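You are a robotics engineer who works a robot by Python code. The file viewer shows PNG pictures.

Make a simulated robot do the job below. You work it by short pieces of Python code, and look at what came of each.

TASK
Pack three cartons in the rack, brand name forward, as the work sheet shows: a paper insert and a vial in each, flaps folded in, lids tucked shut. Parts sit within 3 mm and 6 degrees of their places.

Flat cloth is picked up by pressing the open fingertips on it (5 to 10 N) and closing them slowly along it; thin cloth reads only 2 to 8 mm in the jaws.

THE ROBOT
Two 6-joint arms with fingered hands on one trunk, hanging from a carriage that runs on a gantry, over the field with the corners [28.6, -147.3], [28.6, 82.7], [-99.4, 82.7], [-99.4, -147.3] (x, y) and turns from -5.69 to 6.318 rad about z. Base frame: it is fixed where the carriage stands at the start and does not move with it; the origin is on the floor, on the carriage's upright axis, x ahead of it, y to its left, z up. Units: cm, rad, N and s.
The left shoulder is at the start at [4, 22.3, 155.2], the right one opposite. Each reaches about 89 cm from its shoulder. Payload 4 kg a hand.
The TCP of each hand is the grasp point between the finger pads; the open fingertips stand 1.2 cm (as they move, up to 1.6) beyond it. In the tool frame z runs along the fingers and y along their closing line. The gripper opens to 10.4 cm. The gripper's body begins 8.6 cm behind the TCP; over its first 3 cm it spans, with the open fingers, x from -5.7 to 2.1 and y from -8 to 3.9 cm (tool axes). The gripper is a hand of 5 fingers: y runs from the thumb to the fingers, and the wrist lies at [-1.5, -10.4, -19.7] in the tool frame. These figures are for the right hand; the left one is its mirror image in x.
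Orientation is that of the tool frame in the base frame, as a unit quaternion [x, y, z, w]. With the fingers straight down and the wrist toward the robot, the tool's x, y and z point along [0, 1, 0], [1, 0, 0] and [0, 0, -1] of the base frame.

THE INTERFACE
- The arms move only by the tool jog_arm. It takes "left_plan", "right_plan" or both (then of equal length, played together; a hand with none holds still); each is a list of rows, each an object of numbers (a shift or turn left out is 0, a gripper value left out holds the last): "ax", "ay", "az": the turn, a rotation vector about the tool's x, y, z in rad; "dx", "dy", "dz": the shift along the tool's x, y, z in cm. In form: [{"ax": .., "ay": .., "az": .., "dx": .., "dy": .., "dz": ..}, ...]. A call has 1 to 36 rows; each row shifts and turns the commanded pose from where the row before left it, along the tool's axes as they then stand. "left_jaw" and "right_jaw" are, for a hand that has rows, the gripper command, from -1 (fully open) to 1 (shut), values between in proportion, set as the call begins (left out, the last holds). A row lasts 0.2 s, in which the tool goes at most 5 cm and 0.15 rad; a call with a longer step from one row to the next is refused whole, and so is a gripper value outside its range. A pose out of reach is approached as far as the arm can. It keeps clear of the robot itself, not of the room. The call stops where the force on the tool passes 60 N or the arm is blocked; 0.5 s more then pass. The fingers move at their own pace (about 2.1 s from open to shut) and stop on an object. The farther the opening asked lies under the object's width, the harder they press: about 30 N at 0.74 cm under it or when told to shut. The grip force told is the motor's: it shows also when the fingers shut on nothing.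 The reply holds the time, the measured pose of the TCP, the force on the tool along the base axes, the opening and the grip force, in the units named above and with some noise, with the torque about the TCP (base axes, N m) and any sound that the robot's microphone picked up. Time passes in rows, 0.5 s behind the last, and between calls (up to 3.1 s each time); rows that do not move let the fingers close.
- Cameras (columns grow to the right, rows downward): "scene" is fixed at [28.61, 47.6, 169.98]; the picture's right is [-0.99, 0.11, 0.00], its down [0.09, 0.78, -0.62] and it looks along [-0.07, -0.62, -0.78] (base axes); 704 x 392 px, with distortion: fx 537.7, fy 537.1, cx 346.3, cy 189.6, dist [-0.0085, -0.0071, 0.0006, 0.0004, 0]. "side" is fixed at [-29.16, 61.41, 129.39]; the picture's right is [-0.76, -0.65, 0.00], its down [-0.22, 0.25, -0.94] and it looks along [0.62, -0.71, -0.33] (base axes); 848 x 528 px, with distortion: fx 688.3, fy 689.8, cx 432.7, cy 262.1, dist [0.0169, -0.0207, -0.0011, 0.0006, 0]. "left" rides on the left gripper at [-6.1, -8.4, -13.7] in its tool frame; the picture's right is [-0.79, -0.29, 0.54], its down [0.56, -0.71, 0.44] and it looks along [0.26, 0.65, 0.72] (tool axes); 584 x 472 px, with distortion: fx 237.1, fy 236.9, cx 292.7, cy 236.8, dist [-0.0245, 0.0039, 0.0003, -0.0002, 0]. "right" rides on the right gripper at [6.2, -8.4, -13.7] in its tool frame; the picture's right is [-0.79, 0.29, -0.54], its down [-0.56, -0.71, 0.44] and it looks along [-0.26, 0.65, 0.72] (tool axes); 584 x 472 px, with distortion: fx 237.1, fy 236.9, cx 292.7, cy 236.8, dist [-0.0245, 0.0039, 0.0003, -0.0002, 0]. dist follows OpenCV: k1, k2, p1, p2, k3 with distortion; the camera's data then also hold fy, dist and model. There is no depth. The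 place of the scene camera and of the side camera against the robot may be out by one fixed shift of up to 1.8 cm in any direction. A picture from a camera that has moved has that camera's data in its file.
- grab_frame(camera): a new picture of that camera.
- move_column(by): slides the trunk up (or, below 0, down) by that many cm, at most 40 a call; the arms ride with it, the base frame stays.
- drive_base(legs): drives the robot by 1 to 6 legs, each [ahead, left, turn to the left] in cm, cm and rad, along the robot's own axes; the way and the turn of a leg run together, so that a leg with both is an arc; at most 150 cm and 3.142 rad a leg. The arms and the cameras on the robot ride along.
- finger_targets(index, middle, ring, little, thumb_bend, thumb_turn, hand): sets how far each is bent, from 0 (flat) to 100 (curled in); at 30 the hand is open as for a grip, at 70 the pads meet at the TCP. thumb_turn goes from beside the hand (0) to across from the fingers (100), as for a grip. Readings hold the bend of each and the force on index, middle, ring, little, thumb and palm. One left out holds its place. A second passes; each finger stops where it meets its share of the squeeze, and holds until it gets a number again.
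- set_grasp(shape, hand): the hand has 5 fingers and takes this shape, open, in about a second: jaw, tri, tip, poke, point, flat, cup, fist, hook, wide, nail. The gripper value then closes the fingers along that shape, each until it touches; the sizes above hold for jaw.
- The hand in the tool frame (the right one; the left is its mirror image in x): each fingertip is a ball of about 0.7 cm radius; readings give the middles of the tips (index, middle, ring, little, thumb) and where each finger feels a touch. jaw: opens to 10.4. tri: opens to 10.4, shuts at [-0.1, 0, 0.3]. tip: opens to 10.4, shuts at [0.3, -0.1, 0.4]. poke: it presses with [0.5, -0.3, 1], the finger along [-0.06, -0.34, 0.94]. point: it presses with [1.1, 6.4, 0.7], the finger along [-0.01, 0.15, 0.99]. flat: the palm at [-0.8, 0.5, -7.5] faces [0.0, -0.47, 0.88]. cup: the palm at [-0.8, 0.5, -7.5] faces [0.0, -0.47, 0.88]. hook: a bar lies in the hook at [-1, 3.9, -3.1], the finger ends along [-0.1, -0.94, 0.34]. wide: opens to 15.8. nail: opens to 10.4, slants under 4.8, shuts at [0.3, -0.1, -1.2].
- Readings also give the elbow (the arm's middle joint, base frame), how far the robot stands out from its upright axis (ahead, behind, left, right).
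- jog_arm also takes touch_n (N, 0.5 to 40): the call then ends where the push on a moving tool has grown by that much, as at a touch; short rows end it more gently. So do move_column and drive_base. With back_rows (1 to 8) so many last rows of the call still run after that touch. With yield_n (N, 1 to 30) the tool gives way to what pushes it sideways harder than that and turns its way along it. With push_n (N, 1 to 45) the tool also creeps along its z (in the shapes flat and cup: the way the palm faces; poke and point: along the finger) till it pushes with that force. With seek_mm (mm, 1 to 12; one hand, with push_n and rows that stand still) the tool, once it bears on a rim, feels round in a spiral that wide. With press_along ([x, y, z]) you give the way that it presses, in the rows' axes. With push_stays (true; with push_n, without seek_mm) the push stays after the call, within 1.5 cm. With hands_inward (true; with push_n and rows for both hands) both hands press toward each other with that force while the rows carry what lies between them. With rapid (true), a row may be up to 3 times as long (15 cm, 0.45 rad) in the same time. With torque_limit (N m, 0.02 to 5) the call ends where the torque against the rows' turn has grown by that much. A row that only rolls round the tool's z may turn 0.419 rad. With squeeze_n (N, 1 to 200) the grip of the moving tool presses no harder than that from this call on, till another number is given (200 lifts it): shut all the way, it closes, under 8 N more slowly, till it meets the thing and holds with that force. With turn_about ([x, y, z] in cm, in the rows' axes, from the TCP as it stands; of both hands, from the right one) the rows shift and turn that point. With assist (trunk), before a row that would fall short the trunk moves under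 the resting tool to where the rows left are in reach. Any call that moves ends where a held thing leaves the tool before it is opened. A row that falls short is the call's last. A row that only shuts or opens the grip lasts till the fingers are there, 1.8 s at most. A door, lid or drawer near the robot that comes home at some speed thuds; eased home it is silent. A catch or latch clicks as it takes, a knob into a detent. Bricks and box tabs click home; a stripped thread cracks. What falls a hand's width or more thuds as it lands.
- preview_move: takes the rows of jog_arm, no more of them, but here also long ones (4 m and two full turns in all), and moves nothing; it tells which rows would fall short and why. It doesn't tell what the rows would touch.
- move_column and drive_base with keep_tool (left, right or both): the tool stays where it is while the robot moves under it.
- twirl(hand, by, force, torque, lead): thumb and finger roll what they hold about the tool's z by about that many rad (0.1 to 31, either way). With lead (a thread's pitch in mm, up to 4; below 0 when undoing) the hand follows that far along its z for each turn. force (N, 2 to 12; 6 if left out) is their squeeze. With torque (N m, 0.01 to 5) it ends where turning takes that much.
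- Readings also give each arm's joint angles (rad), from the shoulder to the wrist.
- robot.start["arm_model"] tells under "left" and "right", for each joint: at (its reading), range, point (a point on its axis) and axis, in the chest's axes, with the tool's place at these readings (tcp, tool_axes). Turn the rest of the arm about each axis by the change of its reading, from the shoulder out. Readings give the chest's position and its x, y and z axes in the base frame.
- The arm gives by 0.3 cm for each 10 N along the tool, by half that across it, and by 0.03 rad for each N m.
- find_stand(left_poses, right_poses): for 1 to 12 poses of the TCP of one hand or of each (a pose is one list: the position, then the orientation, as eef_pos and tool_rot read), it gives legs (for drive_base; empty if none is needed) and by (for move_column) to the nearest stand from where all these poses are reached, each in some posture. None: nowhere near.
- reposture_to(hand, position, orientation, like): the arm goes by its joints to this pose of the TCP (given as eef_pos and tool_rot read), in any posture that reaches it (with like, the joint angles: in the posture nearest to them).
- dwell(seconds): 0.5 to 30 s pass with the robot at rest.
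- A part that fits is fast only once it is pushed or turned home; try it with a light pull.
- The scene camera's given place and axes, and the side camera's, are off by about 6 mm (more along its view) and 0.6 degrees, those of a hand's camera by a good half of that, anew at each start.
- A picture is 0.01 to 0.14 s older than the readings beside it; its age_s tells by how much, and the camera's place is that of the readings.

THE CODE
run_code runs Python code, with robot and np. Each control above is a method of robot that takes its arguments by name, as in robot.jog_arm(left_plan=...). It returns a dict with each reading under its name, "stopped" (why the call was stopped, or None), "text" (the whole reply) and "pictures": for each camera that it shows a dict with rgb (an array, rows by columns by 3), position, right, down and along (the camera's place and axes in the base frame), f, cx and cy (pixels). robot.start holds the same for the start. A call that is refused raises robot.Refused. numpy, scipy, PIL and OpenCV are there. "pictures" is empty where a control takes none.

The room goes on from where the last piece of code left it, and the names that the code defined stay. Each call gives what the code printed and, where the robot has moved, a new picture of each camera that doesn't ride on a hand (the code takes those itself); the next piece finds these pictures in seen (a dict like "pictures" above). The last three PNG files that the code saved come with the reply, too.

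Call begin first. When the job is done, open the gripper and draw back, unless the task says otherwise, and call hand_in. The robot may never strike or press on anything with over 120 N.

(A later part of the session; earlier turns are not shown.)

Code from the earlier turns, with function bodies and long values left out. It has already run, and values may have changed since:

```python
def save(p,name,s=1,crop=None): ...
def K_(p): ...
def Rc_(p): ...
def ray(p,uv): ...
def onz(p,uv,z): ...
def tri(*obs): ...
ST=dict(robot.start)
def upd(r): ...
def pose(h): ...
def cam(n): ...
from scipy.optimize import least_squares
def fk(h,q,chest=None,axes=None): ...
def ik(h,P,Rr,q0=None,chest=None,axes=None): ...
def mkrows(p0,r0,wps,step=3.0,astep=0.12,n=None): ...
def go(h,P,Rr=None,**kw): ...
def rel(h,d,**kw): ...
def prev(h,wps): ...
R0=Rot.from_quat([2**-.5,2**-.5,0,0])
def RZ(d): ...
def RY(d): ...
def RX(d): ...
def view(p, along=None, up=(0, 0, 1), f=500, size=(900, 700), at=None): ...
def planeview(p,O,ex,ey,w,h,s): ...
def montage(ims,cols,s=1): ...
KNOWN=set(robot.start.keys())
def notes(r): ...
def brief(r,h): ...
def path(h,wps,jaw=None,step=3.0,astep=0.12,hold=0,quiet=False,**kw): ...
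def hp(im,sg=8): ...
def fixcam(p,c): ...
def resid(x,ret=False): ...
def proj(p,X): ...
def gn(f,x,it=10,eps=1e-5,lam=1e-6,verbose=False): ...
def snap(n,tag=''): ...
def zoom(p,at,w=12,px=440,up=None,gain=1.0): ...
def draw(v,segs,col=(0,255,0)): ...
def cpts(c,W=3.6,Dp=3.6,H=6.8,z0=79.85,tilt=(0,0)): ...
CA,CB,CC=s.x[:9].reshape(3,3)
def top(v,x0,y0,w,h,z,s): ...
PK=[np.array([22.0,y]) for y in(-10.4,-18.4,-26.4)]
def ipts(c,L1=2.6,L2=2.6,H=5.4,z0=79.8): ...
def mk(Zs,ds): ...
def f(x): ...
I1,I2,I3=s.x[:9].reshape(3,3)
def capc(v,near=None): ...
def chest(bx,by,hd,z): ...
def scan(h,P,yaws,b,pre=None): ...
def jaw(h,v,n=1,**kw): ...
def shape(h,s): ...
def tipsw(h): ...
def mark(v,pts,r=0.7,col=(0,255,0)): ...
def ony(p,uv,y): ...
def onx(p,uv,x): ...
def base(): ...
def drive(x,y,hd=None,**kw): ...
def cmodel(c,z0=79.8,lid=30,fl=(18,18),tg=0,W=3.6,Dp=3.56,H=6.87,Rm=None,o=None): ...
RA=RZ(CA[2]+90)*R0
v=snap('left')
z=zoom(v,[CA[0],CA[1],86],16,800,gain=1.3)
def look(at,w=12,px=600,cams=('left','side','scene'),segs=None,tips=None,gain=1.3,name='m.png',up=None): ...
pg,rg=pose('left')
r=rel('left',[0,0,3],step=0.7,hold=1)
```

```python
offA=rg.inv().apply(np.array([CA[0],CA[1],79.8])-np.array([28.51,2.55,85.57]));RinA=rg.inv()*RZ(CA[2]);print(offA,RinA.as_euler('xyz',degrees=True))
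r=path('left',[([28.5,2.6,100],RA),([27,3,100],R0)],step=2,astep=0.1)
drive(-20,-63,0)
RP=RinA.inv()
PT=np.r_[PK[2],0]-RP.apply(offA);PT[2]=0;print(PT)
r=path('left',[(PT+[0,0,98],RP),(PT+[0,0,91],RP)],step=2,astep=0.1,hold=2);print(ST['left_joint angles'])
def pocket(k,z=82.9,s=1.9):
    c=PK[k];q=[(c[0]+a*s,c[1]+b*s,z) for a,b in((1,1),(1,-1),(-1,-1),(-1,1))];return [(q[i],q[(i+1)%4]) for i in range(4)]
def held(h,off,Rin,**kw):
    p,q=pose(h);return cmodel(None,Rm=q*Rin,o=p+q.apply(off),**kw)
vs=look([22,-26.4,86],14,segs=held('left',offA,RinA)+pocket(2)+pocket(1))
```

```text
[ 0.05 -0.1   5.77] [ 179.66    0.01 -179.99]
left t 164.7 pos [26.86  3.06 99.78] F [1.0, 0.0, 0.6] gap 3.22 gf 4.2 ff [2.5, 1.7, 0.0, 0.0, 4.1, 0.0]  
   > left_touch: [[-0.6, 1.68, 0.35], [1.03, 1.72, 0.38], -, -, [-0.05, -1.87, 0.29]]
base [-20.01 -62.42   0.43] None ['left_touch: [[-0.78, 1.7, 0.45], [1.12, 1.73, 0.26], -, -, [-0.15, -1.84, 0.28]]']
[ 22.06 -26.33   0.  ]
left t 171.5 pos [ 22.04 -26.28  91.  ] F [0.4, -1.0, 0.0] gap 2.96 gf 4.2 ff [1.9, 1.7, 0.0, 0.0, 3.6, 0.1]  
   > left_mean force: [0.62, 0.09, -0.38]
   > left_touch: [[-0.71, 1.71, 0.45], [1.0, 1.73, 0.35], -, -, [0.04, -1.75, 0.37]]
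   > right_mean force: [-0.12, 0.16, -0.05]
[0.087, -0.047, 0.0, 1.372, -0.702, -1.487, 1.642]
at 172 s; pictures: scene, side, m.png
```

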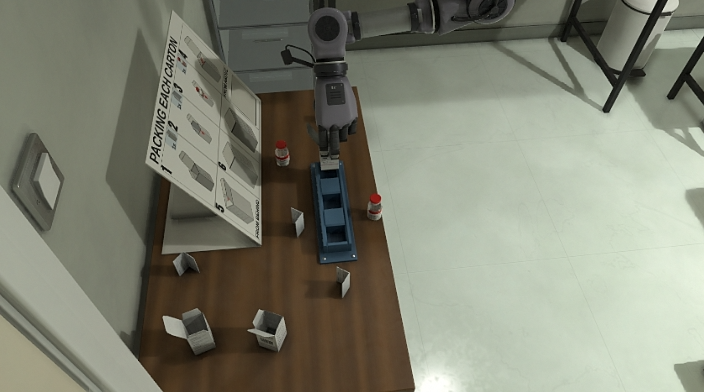

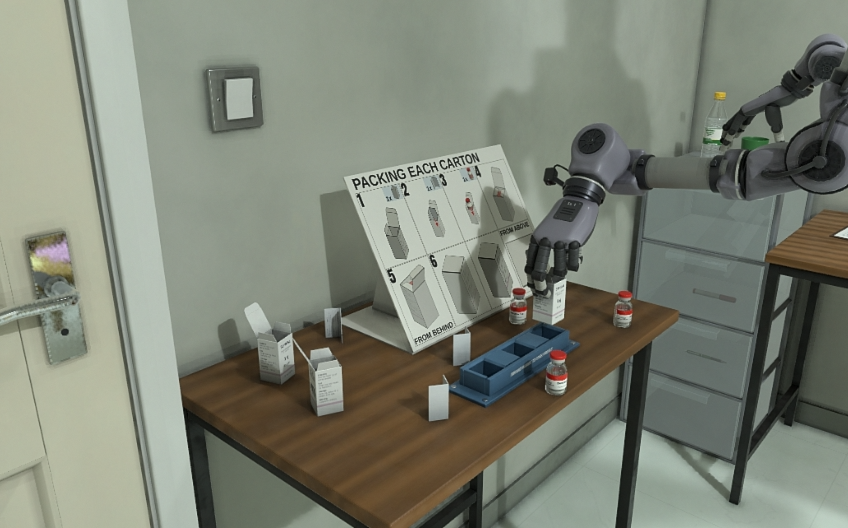

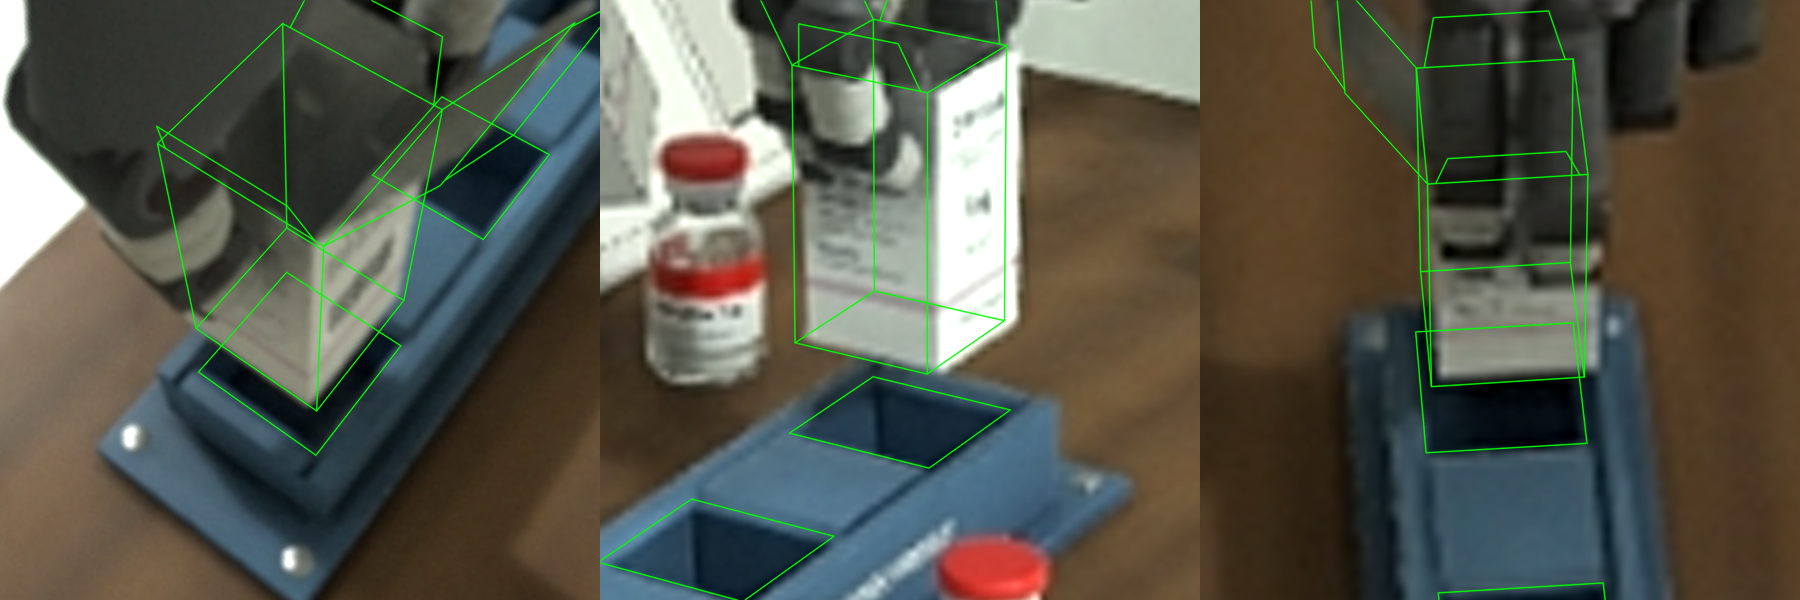

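```python
upd(robot.dwell(seconds=.5));print(pose('left')[0],pose('left')[1].as_quat(),ST['left_fingertips'],ST['left_finger_gap'])
vs=look([22,-26.4,84.5],9,cams=('left','side','scene'),px=600)
save(montage([draw(v,held('left',offA,RinA,lid=None,fl=None)+pocket(2)) for v in vs],3),'m2.png')
```

```text
[ 22.03 -26.29  91.02] [-0.  1.  0. -0.] [[-0.77, 2.38, 0.45], [0.97, 2.28, 0.35], [2.72, -0.49, -6.37], [4.22, -0.87, -6.78], [-0.06, -2.45, 0.42]] 2.96
at 172 s; pictures: scene, side, m.png, m2.png
```

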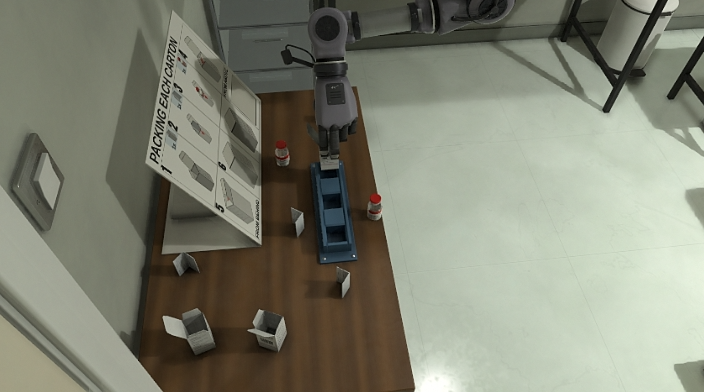

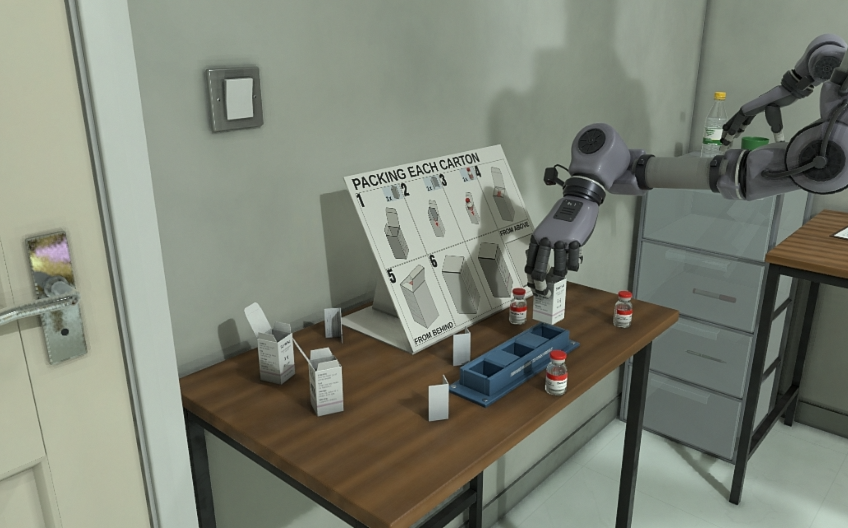

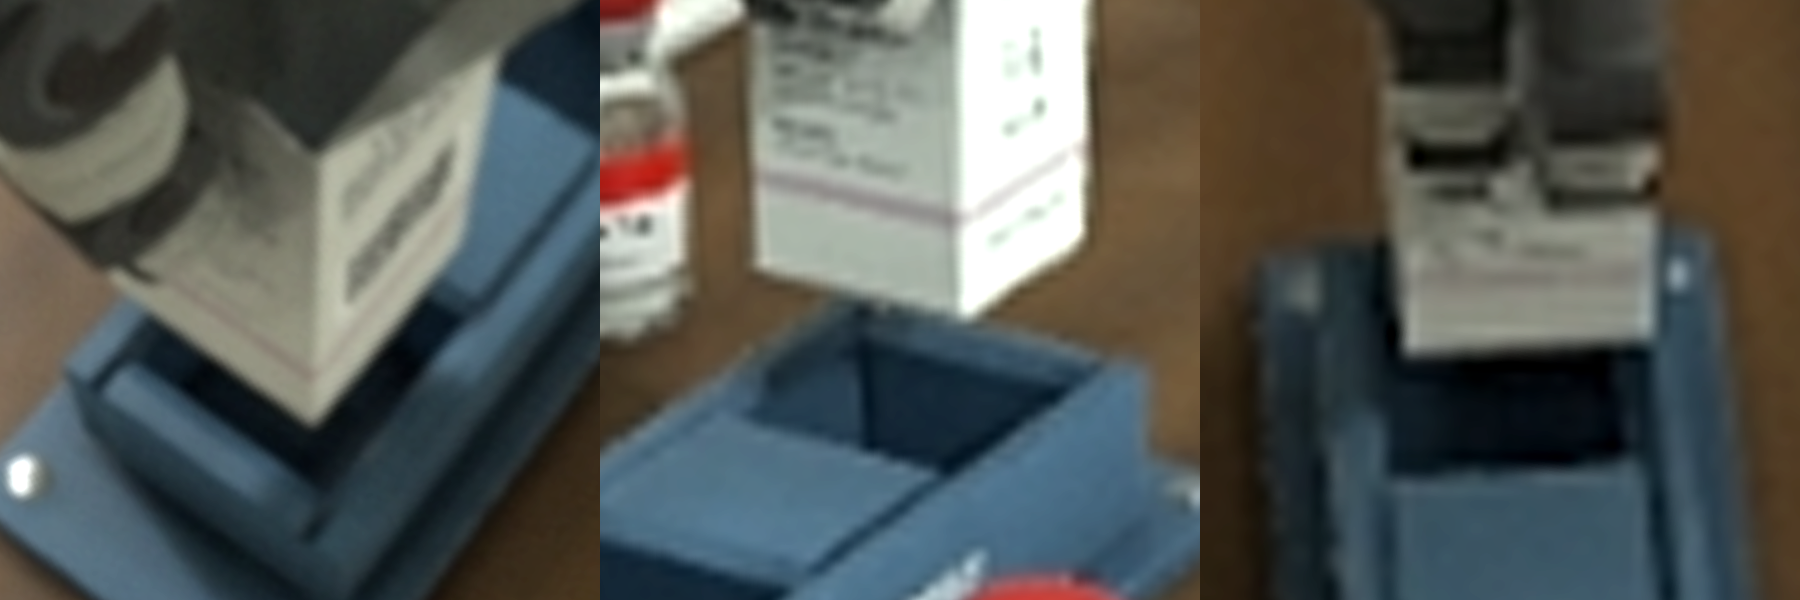

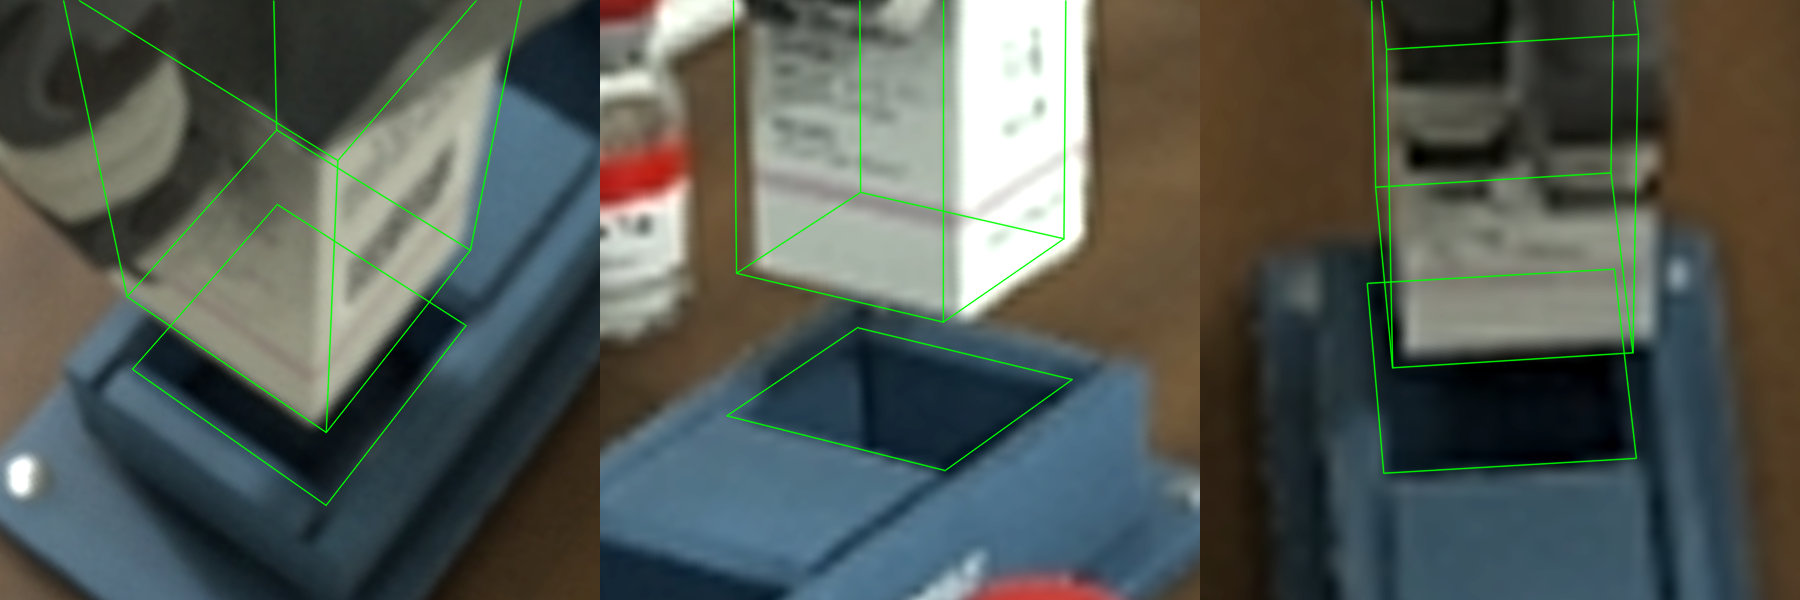

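```python
def fitheld(obs,c0,free=(0,1,2,3),prior=(.3,.3,.15,2,.03,.03)):
    # params dx,dy,dz,yaw,tiltx,tilty
    def f(x):
        d=cpts([c0[0]+x[0],c0[1]+x[1],c0[3]+x[3]],3.6,3.56,6.87,c0[2]+x[2],tilt=x[4:6])
        return np.r_[np.concatenate([(proj(v,d[n])-uv)/v['f']*np.linalg.norm(d[n]-v['position'])/0.05 for v,n,uv in obs]),x/np.array(prior)]
    s=least_squares(f,np.zeros(6));print('fit',np.array(c0[:3])+s.x[:3],'yaw',c0[3]+s.x[3],'tilt',np.degrees(s.x[4:6]),'res',np.abs(s.fun[:-6]).mean()*.05);return s.x
x_=fitheld([(vs[0],'BR',(322,155)),(vs[0],'bBR',(313,427)),(vs[0],'bBL',(460,245)),(vs[1],'bBL',(157,267)),(vs[1],'bFL',(362,320)),(vs[1],'bFR',(485,235)),(vs[2],'bBL',(207,354)),(vs[2],'bFL',(450,341))],[22,-26.4,85.25,0])
r=rel('left',[0.18,0.03,-1.9],step=0.7,hold=2)
vs=look([22,-26.4,83.5],9,cams=('left','side','scene'),px=600)
```

```text
fit [ 21.75 -26.48  85.32] yaw 0.7892368685004028 tilt [-0.07  0.31] res 0.03737551426464656
left t 173.3 pos [ 22.19 -26.49  89.03] F [0.7, 0.3, -0.4] gap 2.96 gf 4.3 ff [2.0, 1.6, 0.1, 0.0, 3.6, 0.0]  
   > left_mean force: [-0.05, 0.14, -0.4]
   > left_touch: [[-0.74, 1.67, 0.38], [1.01, 1.69, 0.43], -, -, [0.02, -1.82, 0.32]]
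   > right_mean force: [-0.32, -0.04, 0.15]
at 173 s; pictures: scene, side, m.png
```

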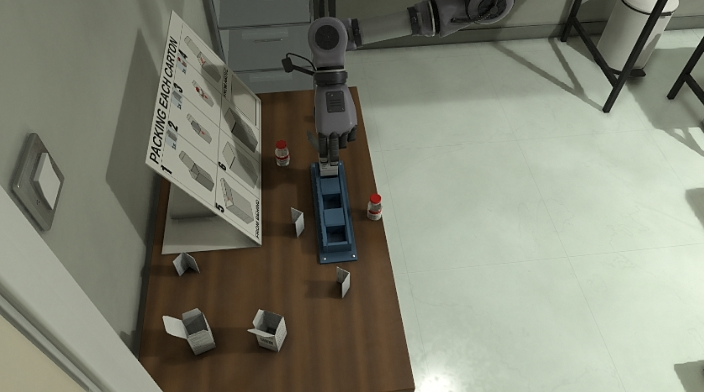

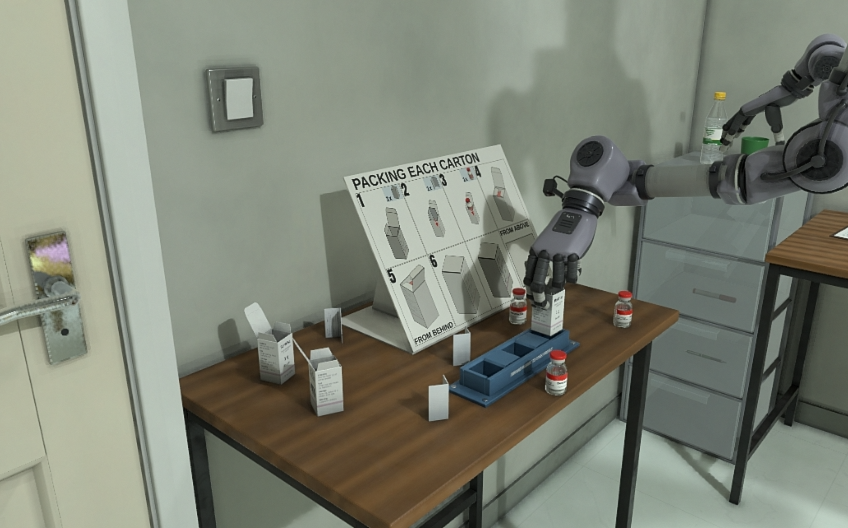

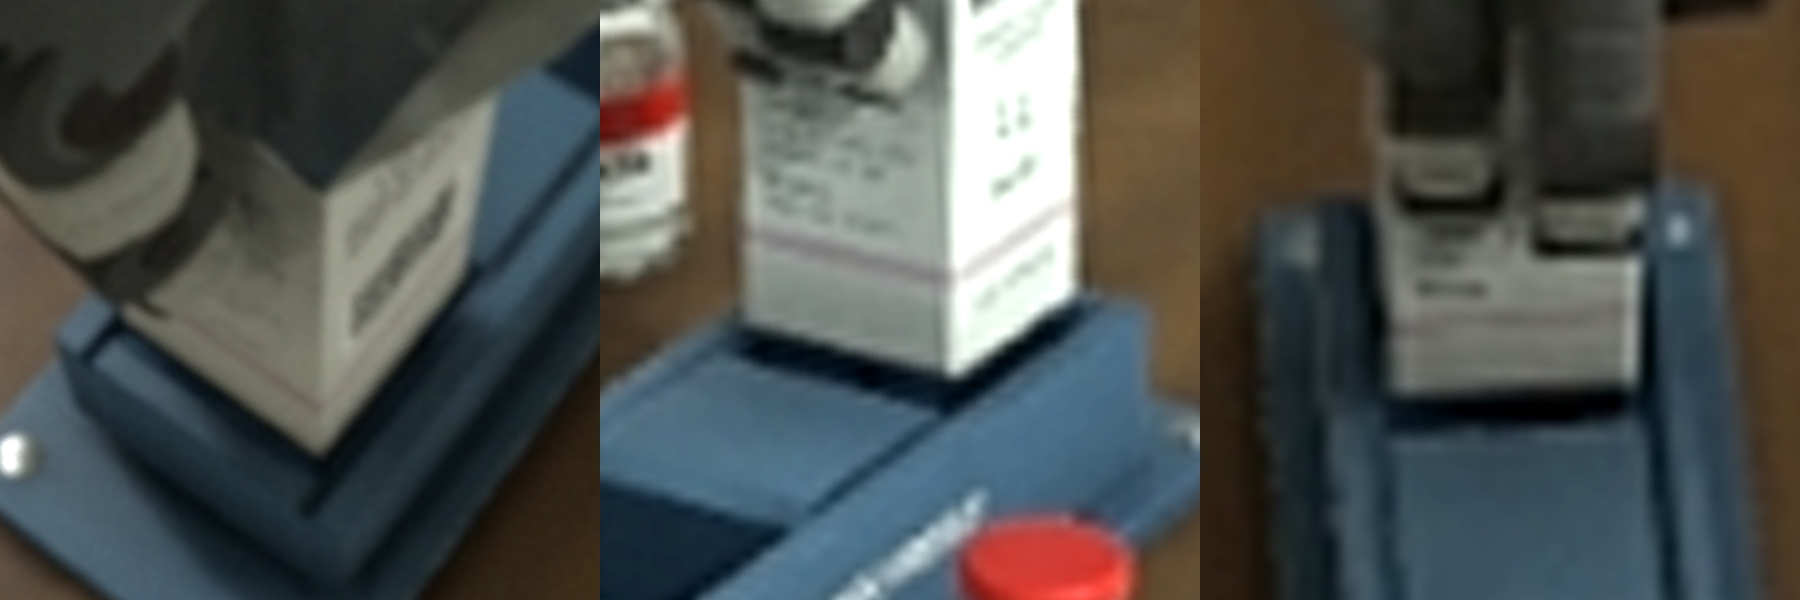

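```python
def notes(r): return [l for l in r['text'].split('\n') if l.split(':')[0] not in KNOWN and l.strip() and 'joints allow' not in l]
def brief(r,h):
    p,q=pose(h);o='right' if h=='left' else 'left'
    print(h,'t',r.get('clock'),'pos',p,'F',r.get(h+'_mean force',ST[h+'_ft_force']),'gap',ST[h+'_finger_gap'],'gf',ST[h+'_finger_force'],'ff',ST[h+'_finger forces'],'STOP:' if r['stopped'] else '',r['stopped'] or '')
    for l in notes(r):
        if 'mean force' not in l: print('   >',l)
r=rel('left',[0,0.03,-1.2],step=0.25,touch_n=2.5,hold=3)
if not r['stopped']:
    r=rel('left',[0,0,-1.5],step=0.25,touch_n=2.5,hold=3)
if not r['stopped']:
    r=rel('left',[0,0,-0.7],step=0.1,touch_n=2.0,hold=3)
vs=look([22,-26.4,85],11,cams=('left','side','scene'),px=600,segs=cmodel([21.95,-26.4,0],z0=80.15))
```

```text
left t 175.0 pos [ 22.19 -26.23  88.01] F [-0.07, 0.27, -0.2] gap 2.96 gf 3.7 ff [2.1, 1.8, 0.0, 0.0, 3.6, 0.0]  
   > left_touch: [[-0.74, 1.71, 0.46], [1.01, 1.69, 0.44], -, -, [0.03, -1.77, 0.3]]
left t 177.0 pos [ 22.21 -26.43  86.46] F [-0.21, -0.1, -0.34] gap 2.96 gf 3.4 ff [2.1, 1.8, 0.0, 0.0, 3.8, 0.0]  
   > left_touch: [[-0.7, 1.66, 0.32], [1.06, 1.7, 0.39], -, -, [0.01, -1.8, 0.35]]
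left t 178.7 pos [ 22.24 -26.34  86.04] F [-0.4, -0.3, 0.4] gap 2.98 gf 3.7 ff [2.1, 1.9, 0.0, 0.0, 3.9, 0.0] STOP: stopped in row 6 (left hand): the force on the tool changed by as much as was asked; the commanded pose now lies on the row's line, as far along as the tool got
   > left_touch: [[-0.65, 1.74, 0.42], [0.95, 1.77, 0.35], -, -, [0.11, -1.83, 0.44]]
   > stopped in row 6 (left hand): the force on the tool changed by as much as was asked; the commanded pose now lies on the row's line, as far along as the tool got
at 179 s; pictures: scene, side, m.png
```

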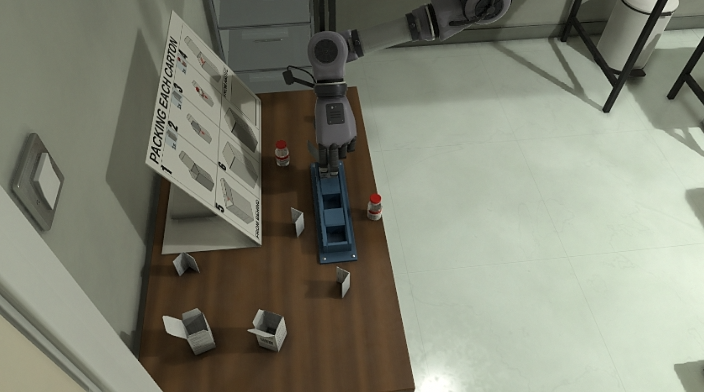

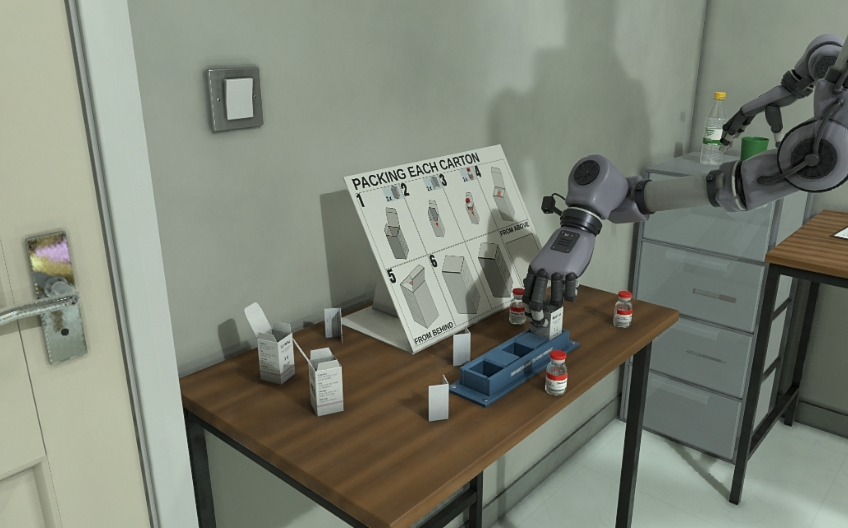

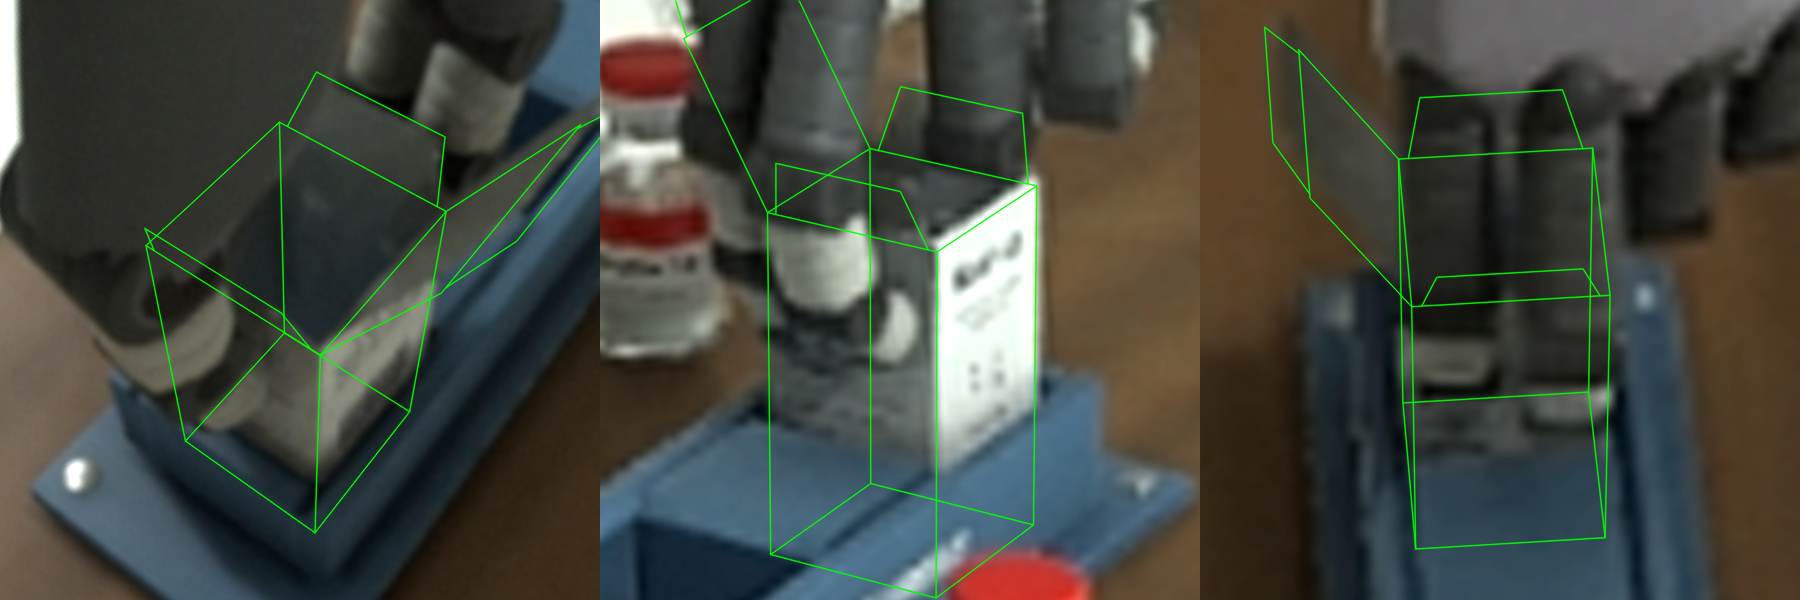

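```python
r=jaw('left',0.0,6);brief(r,'left')
r=rel('left',[0,0,8],step=1.0)
r=rel('left',[-2,3,0],step=1.5,hold=2)
vs=look([22,-26.4,87],11,cams=('left','side','scene'),px=600)
save(montage([draw(v,cmodel([21.95,-26.4,0],z0=80.25)) for v in vs],3),'m2.png')
```

```text
left t 181.4 pos [ 22.24 -26.35  86.01] F [-0.09, -0.05, 0.21] gap 5.29 gf 0.0 ff [0.1, 0.0, 0.1, 0.0, 0.0, 0.0]  
left t 183.4 pos [ 22.12 -26.35  94.1 ] F [0.0, -0.1, 0.7] gap 5.29 gf 0.2 ff [0.0, 0.0, 0.0, 0.0, 0.0, 0.0]  
left t 184.5 pos [ 20.22 -23.34  94.15] F [-0.15, 0.46, 0.07] gap 5.29 gf 0.1 ff [0.0, 0.0, 0.0, 0.0, 0.0, 0.0]
at 185 s; pictures: scene, side, m.png, m2.png
```

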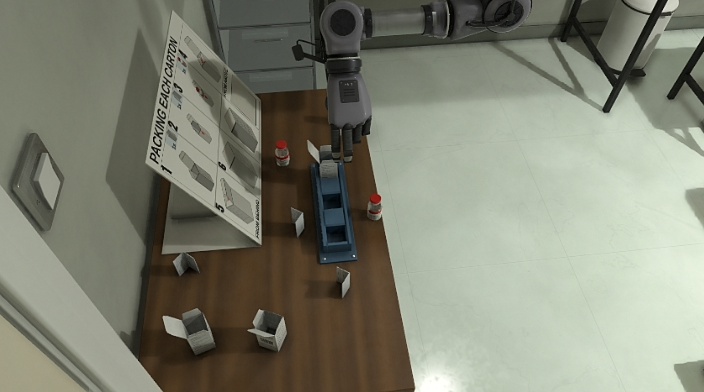

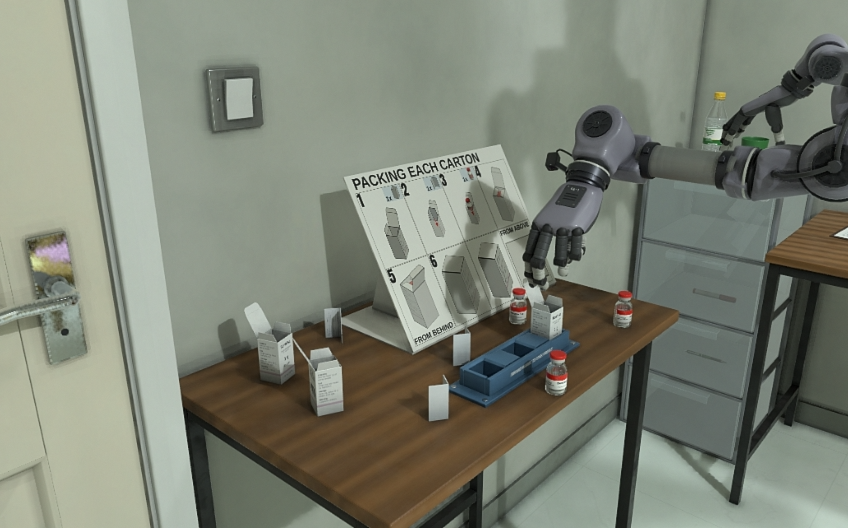

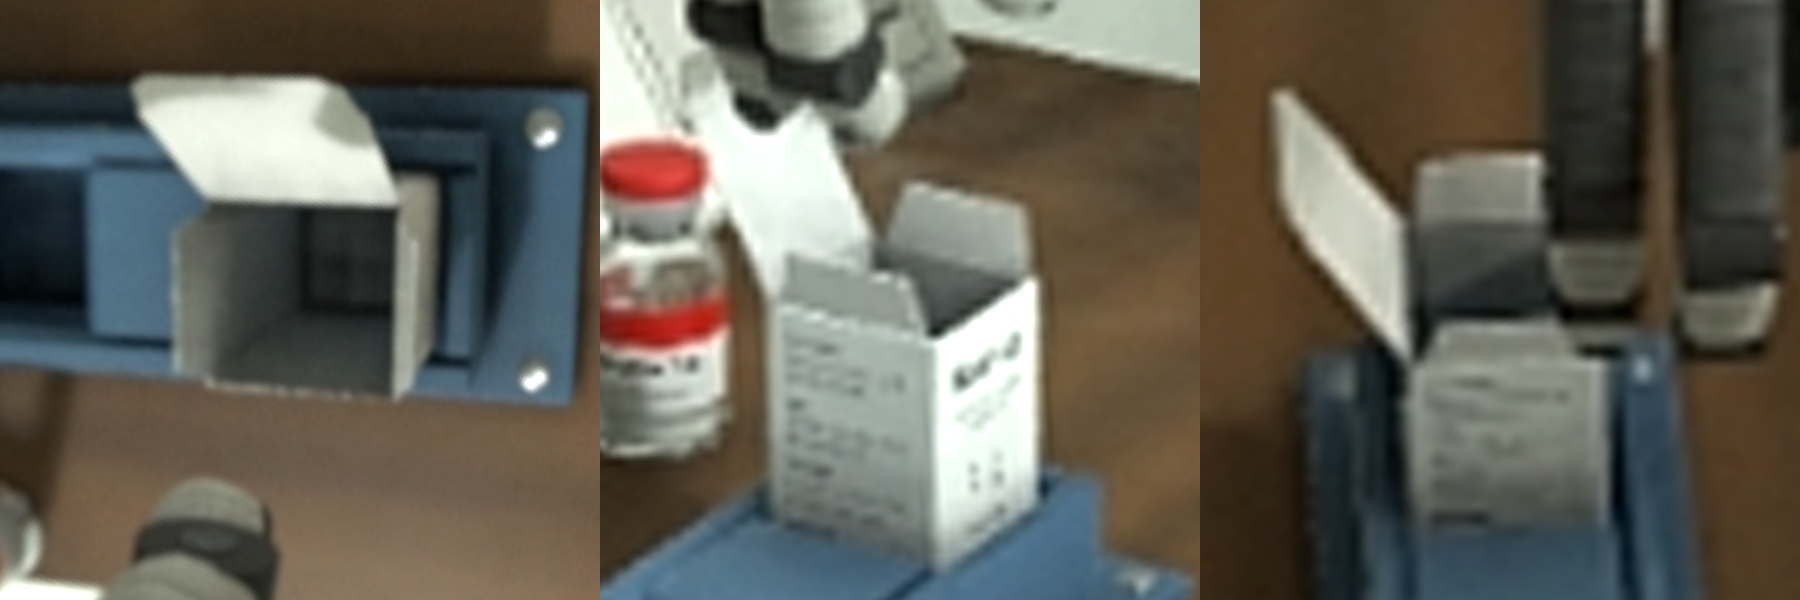

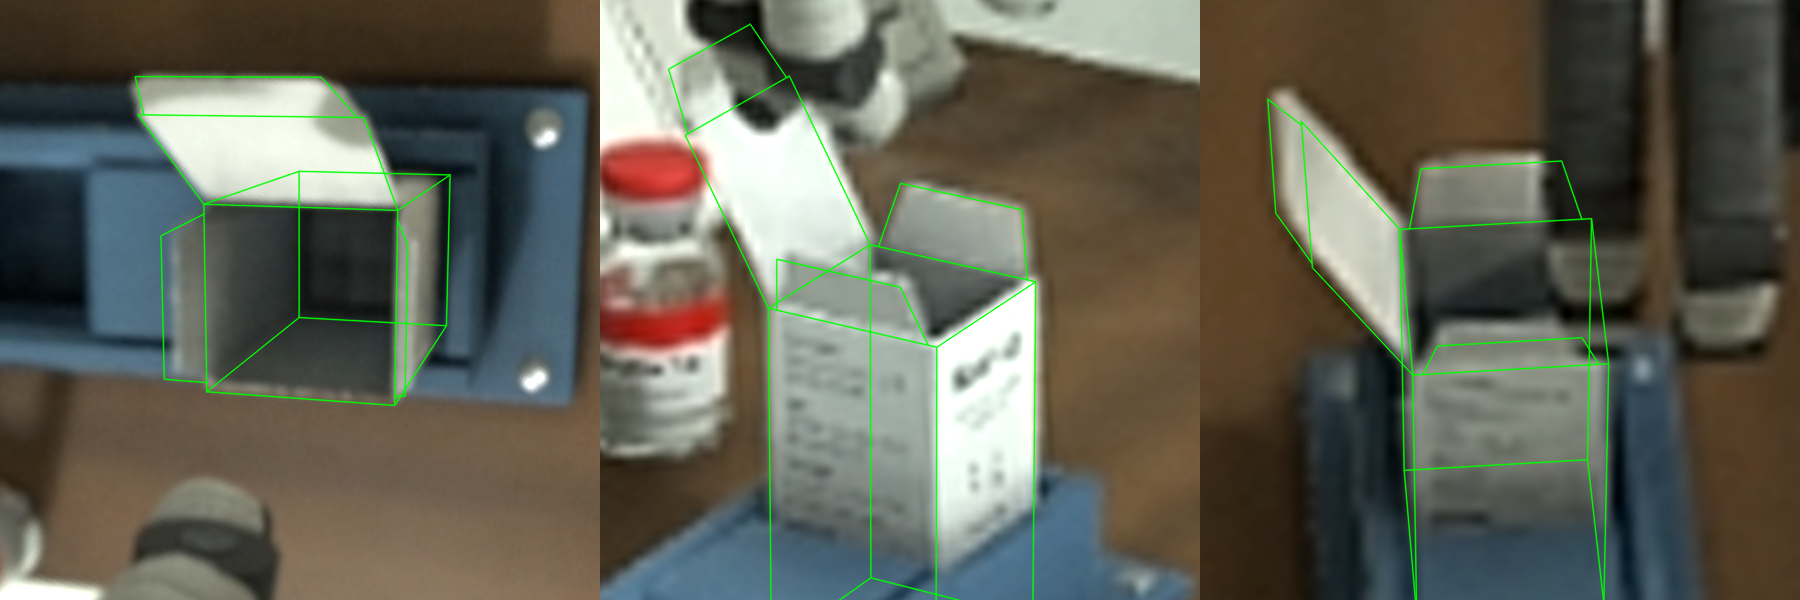

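```python
def imodel(c,z0=79.82,Rm=None,o=None,L=2.62,H=5.27):
    Rm=RZ(c[2]) if Rm is None else Rm;o=np.array([c[0],c[1],z0]) if o is None else o
    P=lambda *a:o+Rm.apply(a)
    return [(P(0,0,0),P(0,0,H)),(P(L,0,0),P(L,0,H)),(P(0,L,0),P(0,L,H)),(P(0,0,0),P(L,0,0)),(P(0,0,H),P(L,0,H)),(P(0,0,0),P(0,L,0)),(P(0,0,H),P(0,L,H))]
r=go('left',[21,-24,100],RP)
r=go('left',[22,-28,100],R0,astep=.14)
drive(-16,-46,0)
RI=RZ(I2[2]-90)*R0;GI=np.r_[I2[:2],0]+RZ(I2[2]).apply([1.2,0,0])
for z in (98,85):
    q,e=ik('left',GI+[0,0,z],RI,q0=[.5,.2,0,.8,.7,-1.7,-2.3]);print(q,e)
prev('left',[([27,-14,97],RZ(-60)*R0),(GI+[0,0,93],RI),(GI+[0,0,85],RI)])
```

```text
left t 185.4 pos [ 20.95 -24.01 100.24] F [-0.6, -0.1, -0.9] gap 5.29 gf 0.1 ff [0.0, 0.0, 0.0, 0.1, 0.1, 0.0]  
left t 188.1 pos [ 21.86 -27.95  99.72] F [-0.4, 0.6, -0.1] gap 5.29 gf 0.2 ff [0.0, 0.1, 0.0, 0.0, 0.1, 0.1]  
base [-15.96 -46.55  -0.11] None []
[ 0.39  0.29  0.    1.34  0.87 -2.01 -2.02] 2.240048219056293
[ 0.76  0.18  0.    0.3   0.58 -1.56 -2.49] 0.10652181137949641
every row is in reach
left fingertips at the last pose, as now bent (base frame): [[26.6, -17.4, 84.6], [28.2, -18.5, 84.6], [31.7, -16.1, 90.6], [33.2, -16.7, 91.2], [31.2, -12.3, 84.7]]
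at 190 s; pictures: scene, side
```

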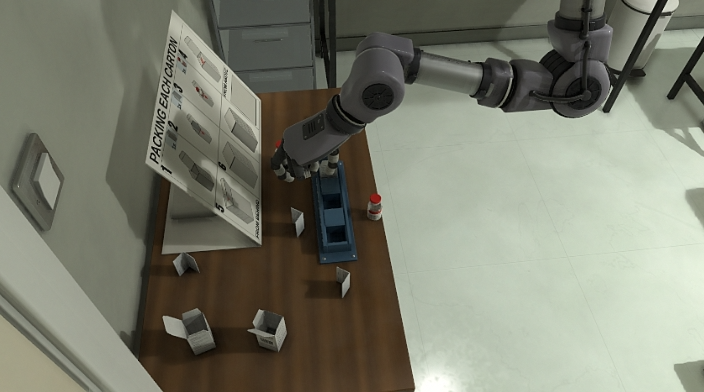

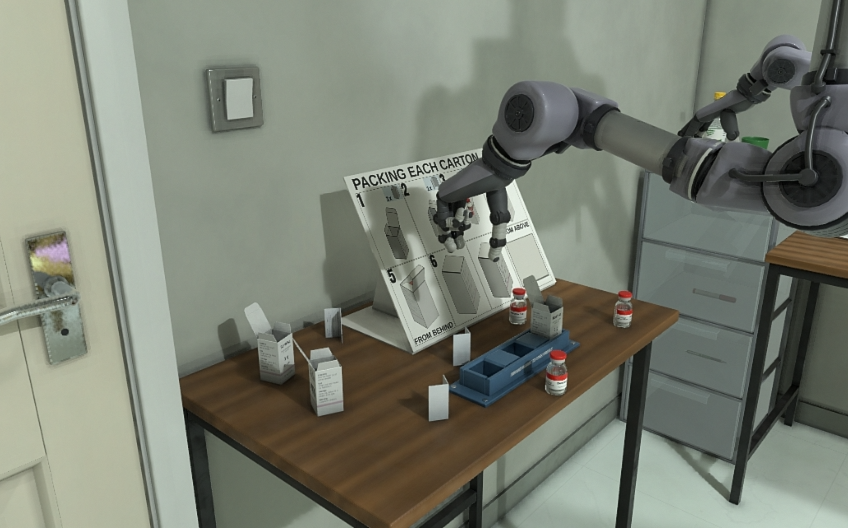

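```python
r=go('left',[20,-18.5,100],R0)
drive(-16.4,-14,-35)
jaw('left',0.62,5)
r=path('left',[(GI+[0,0,97],RZ(-80)*R0),(GI+[0,0,89],RI)],step=2,hold=2);print(ST['left_joint angles'],ST['left_fingertips'])
vs=look(GI+[0,0,85],11,segs=imodel(I2),tips='left')
```

```text
left t 191.0 pos [ 20.01 -18.38 100.11] F [0.8, -0.1, -0.3] gap 5.31 gf 0.1 ff [0.0, 0.0, 0.1, 0.1, 0.1, 0.0]  
base [-16.36 -14.85 -34.74] None []
left t 200.1 pos [ 29.16 -15.12  89.03] F [0.01, 0.57, -0.3] gap 1.99 gf 0.1 ff [0.1, 0.0, 0.1, 0.0, 0.0, 0.0]  
[0.028, 0.243, 0.0, 1.592, 0.89, -1.602, -1.541] [[-0.7, 1.73, 0.37], [1.04, 1.65, 0.3], [2.56, -0.66, -5.51], [4.24, -1.02, -6.22], [0.02, -1.76, 0.36]]
at 200 s; pictures: scene, side, m.png
```

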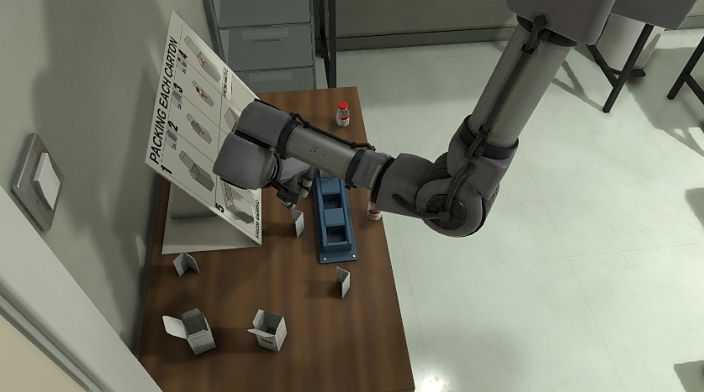

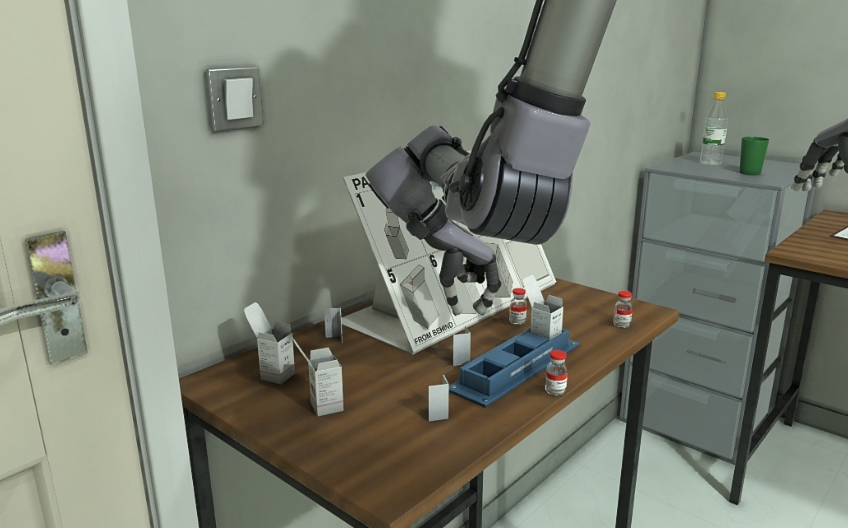

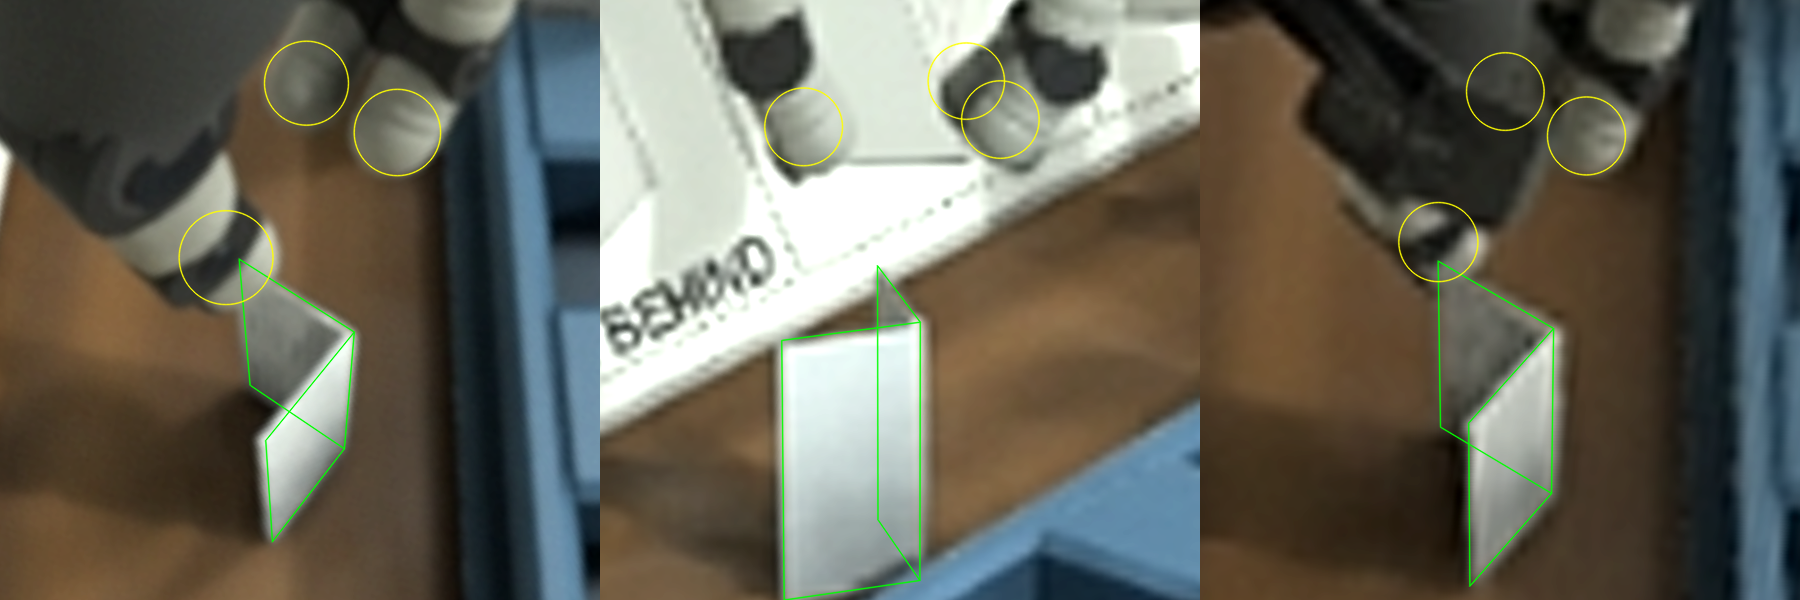

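```python
r=go('left',GI+[0,0,86.5],RI,step=0.8,hold=2)
r=go('left',GI+[0,0,84.9],RI,step=0.5,hold=2)
r=jaw('left',0.86,5);brief(r,'left');print(ST['left_fingertips'])
Ri=RZ(I2[2]);print(Ri.inv().apply(tipsw('left')-np.r_[I2[:2],85.09])[[0,1,4]])
vs=look(GI+[0,0,84],8,segs=imodel(I2),tips='left')
```

```text
left t 201.4 pos [ 29.29 -15.15  86.5 ] F [-0.17, 0.19, -0.11] gap 1.99 gf 0.1 ff [0.0, 0.0, 0.1, 0.1, 0.0, 0.0]  
left t 202.7 pos [ 29.07 -15.33  84.89] F [-0.18, 0.1, -0.59] gap 1.99 gf 0.0 ff [0.1, 0.0, 0.1, 0.0, 0.0, 0.0]  
left t 204.5 pos [ 29.05 -15.3   84.89] F [0.25, 0.0, 0.11] gap 0.79 gf 0.1 ff [0.1, 0.1, 0.0, 0.0, 0.0, 0.0]  
[[-0.67, 1.11, 0.32], [0.91, 1.02, 0.41], [2.61, -0.68, -5.61], [4.24, -1.02, -6.22], [0.01, -1.05, 0.16]]
[[ 0.56 -1.27 -0.51]
 [ 2.14 -1.17 -0.61]
 [ 1.23  0.89 -0.37]]
at 205 s; pictures: scene, side, m.png
```

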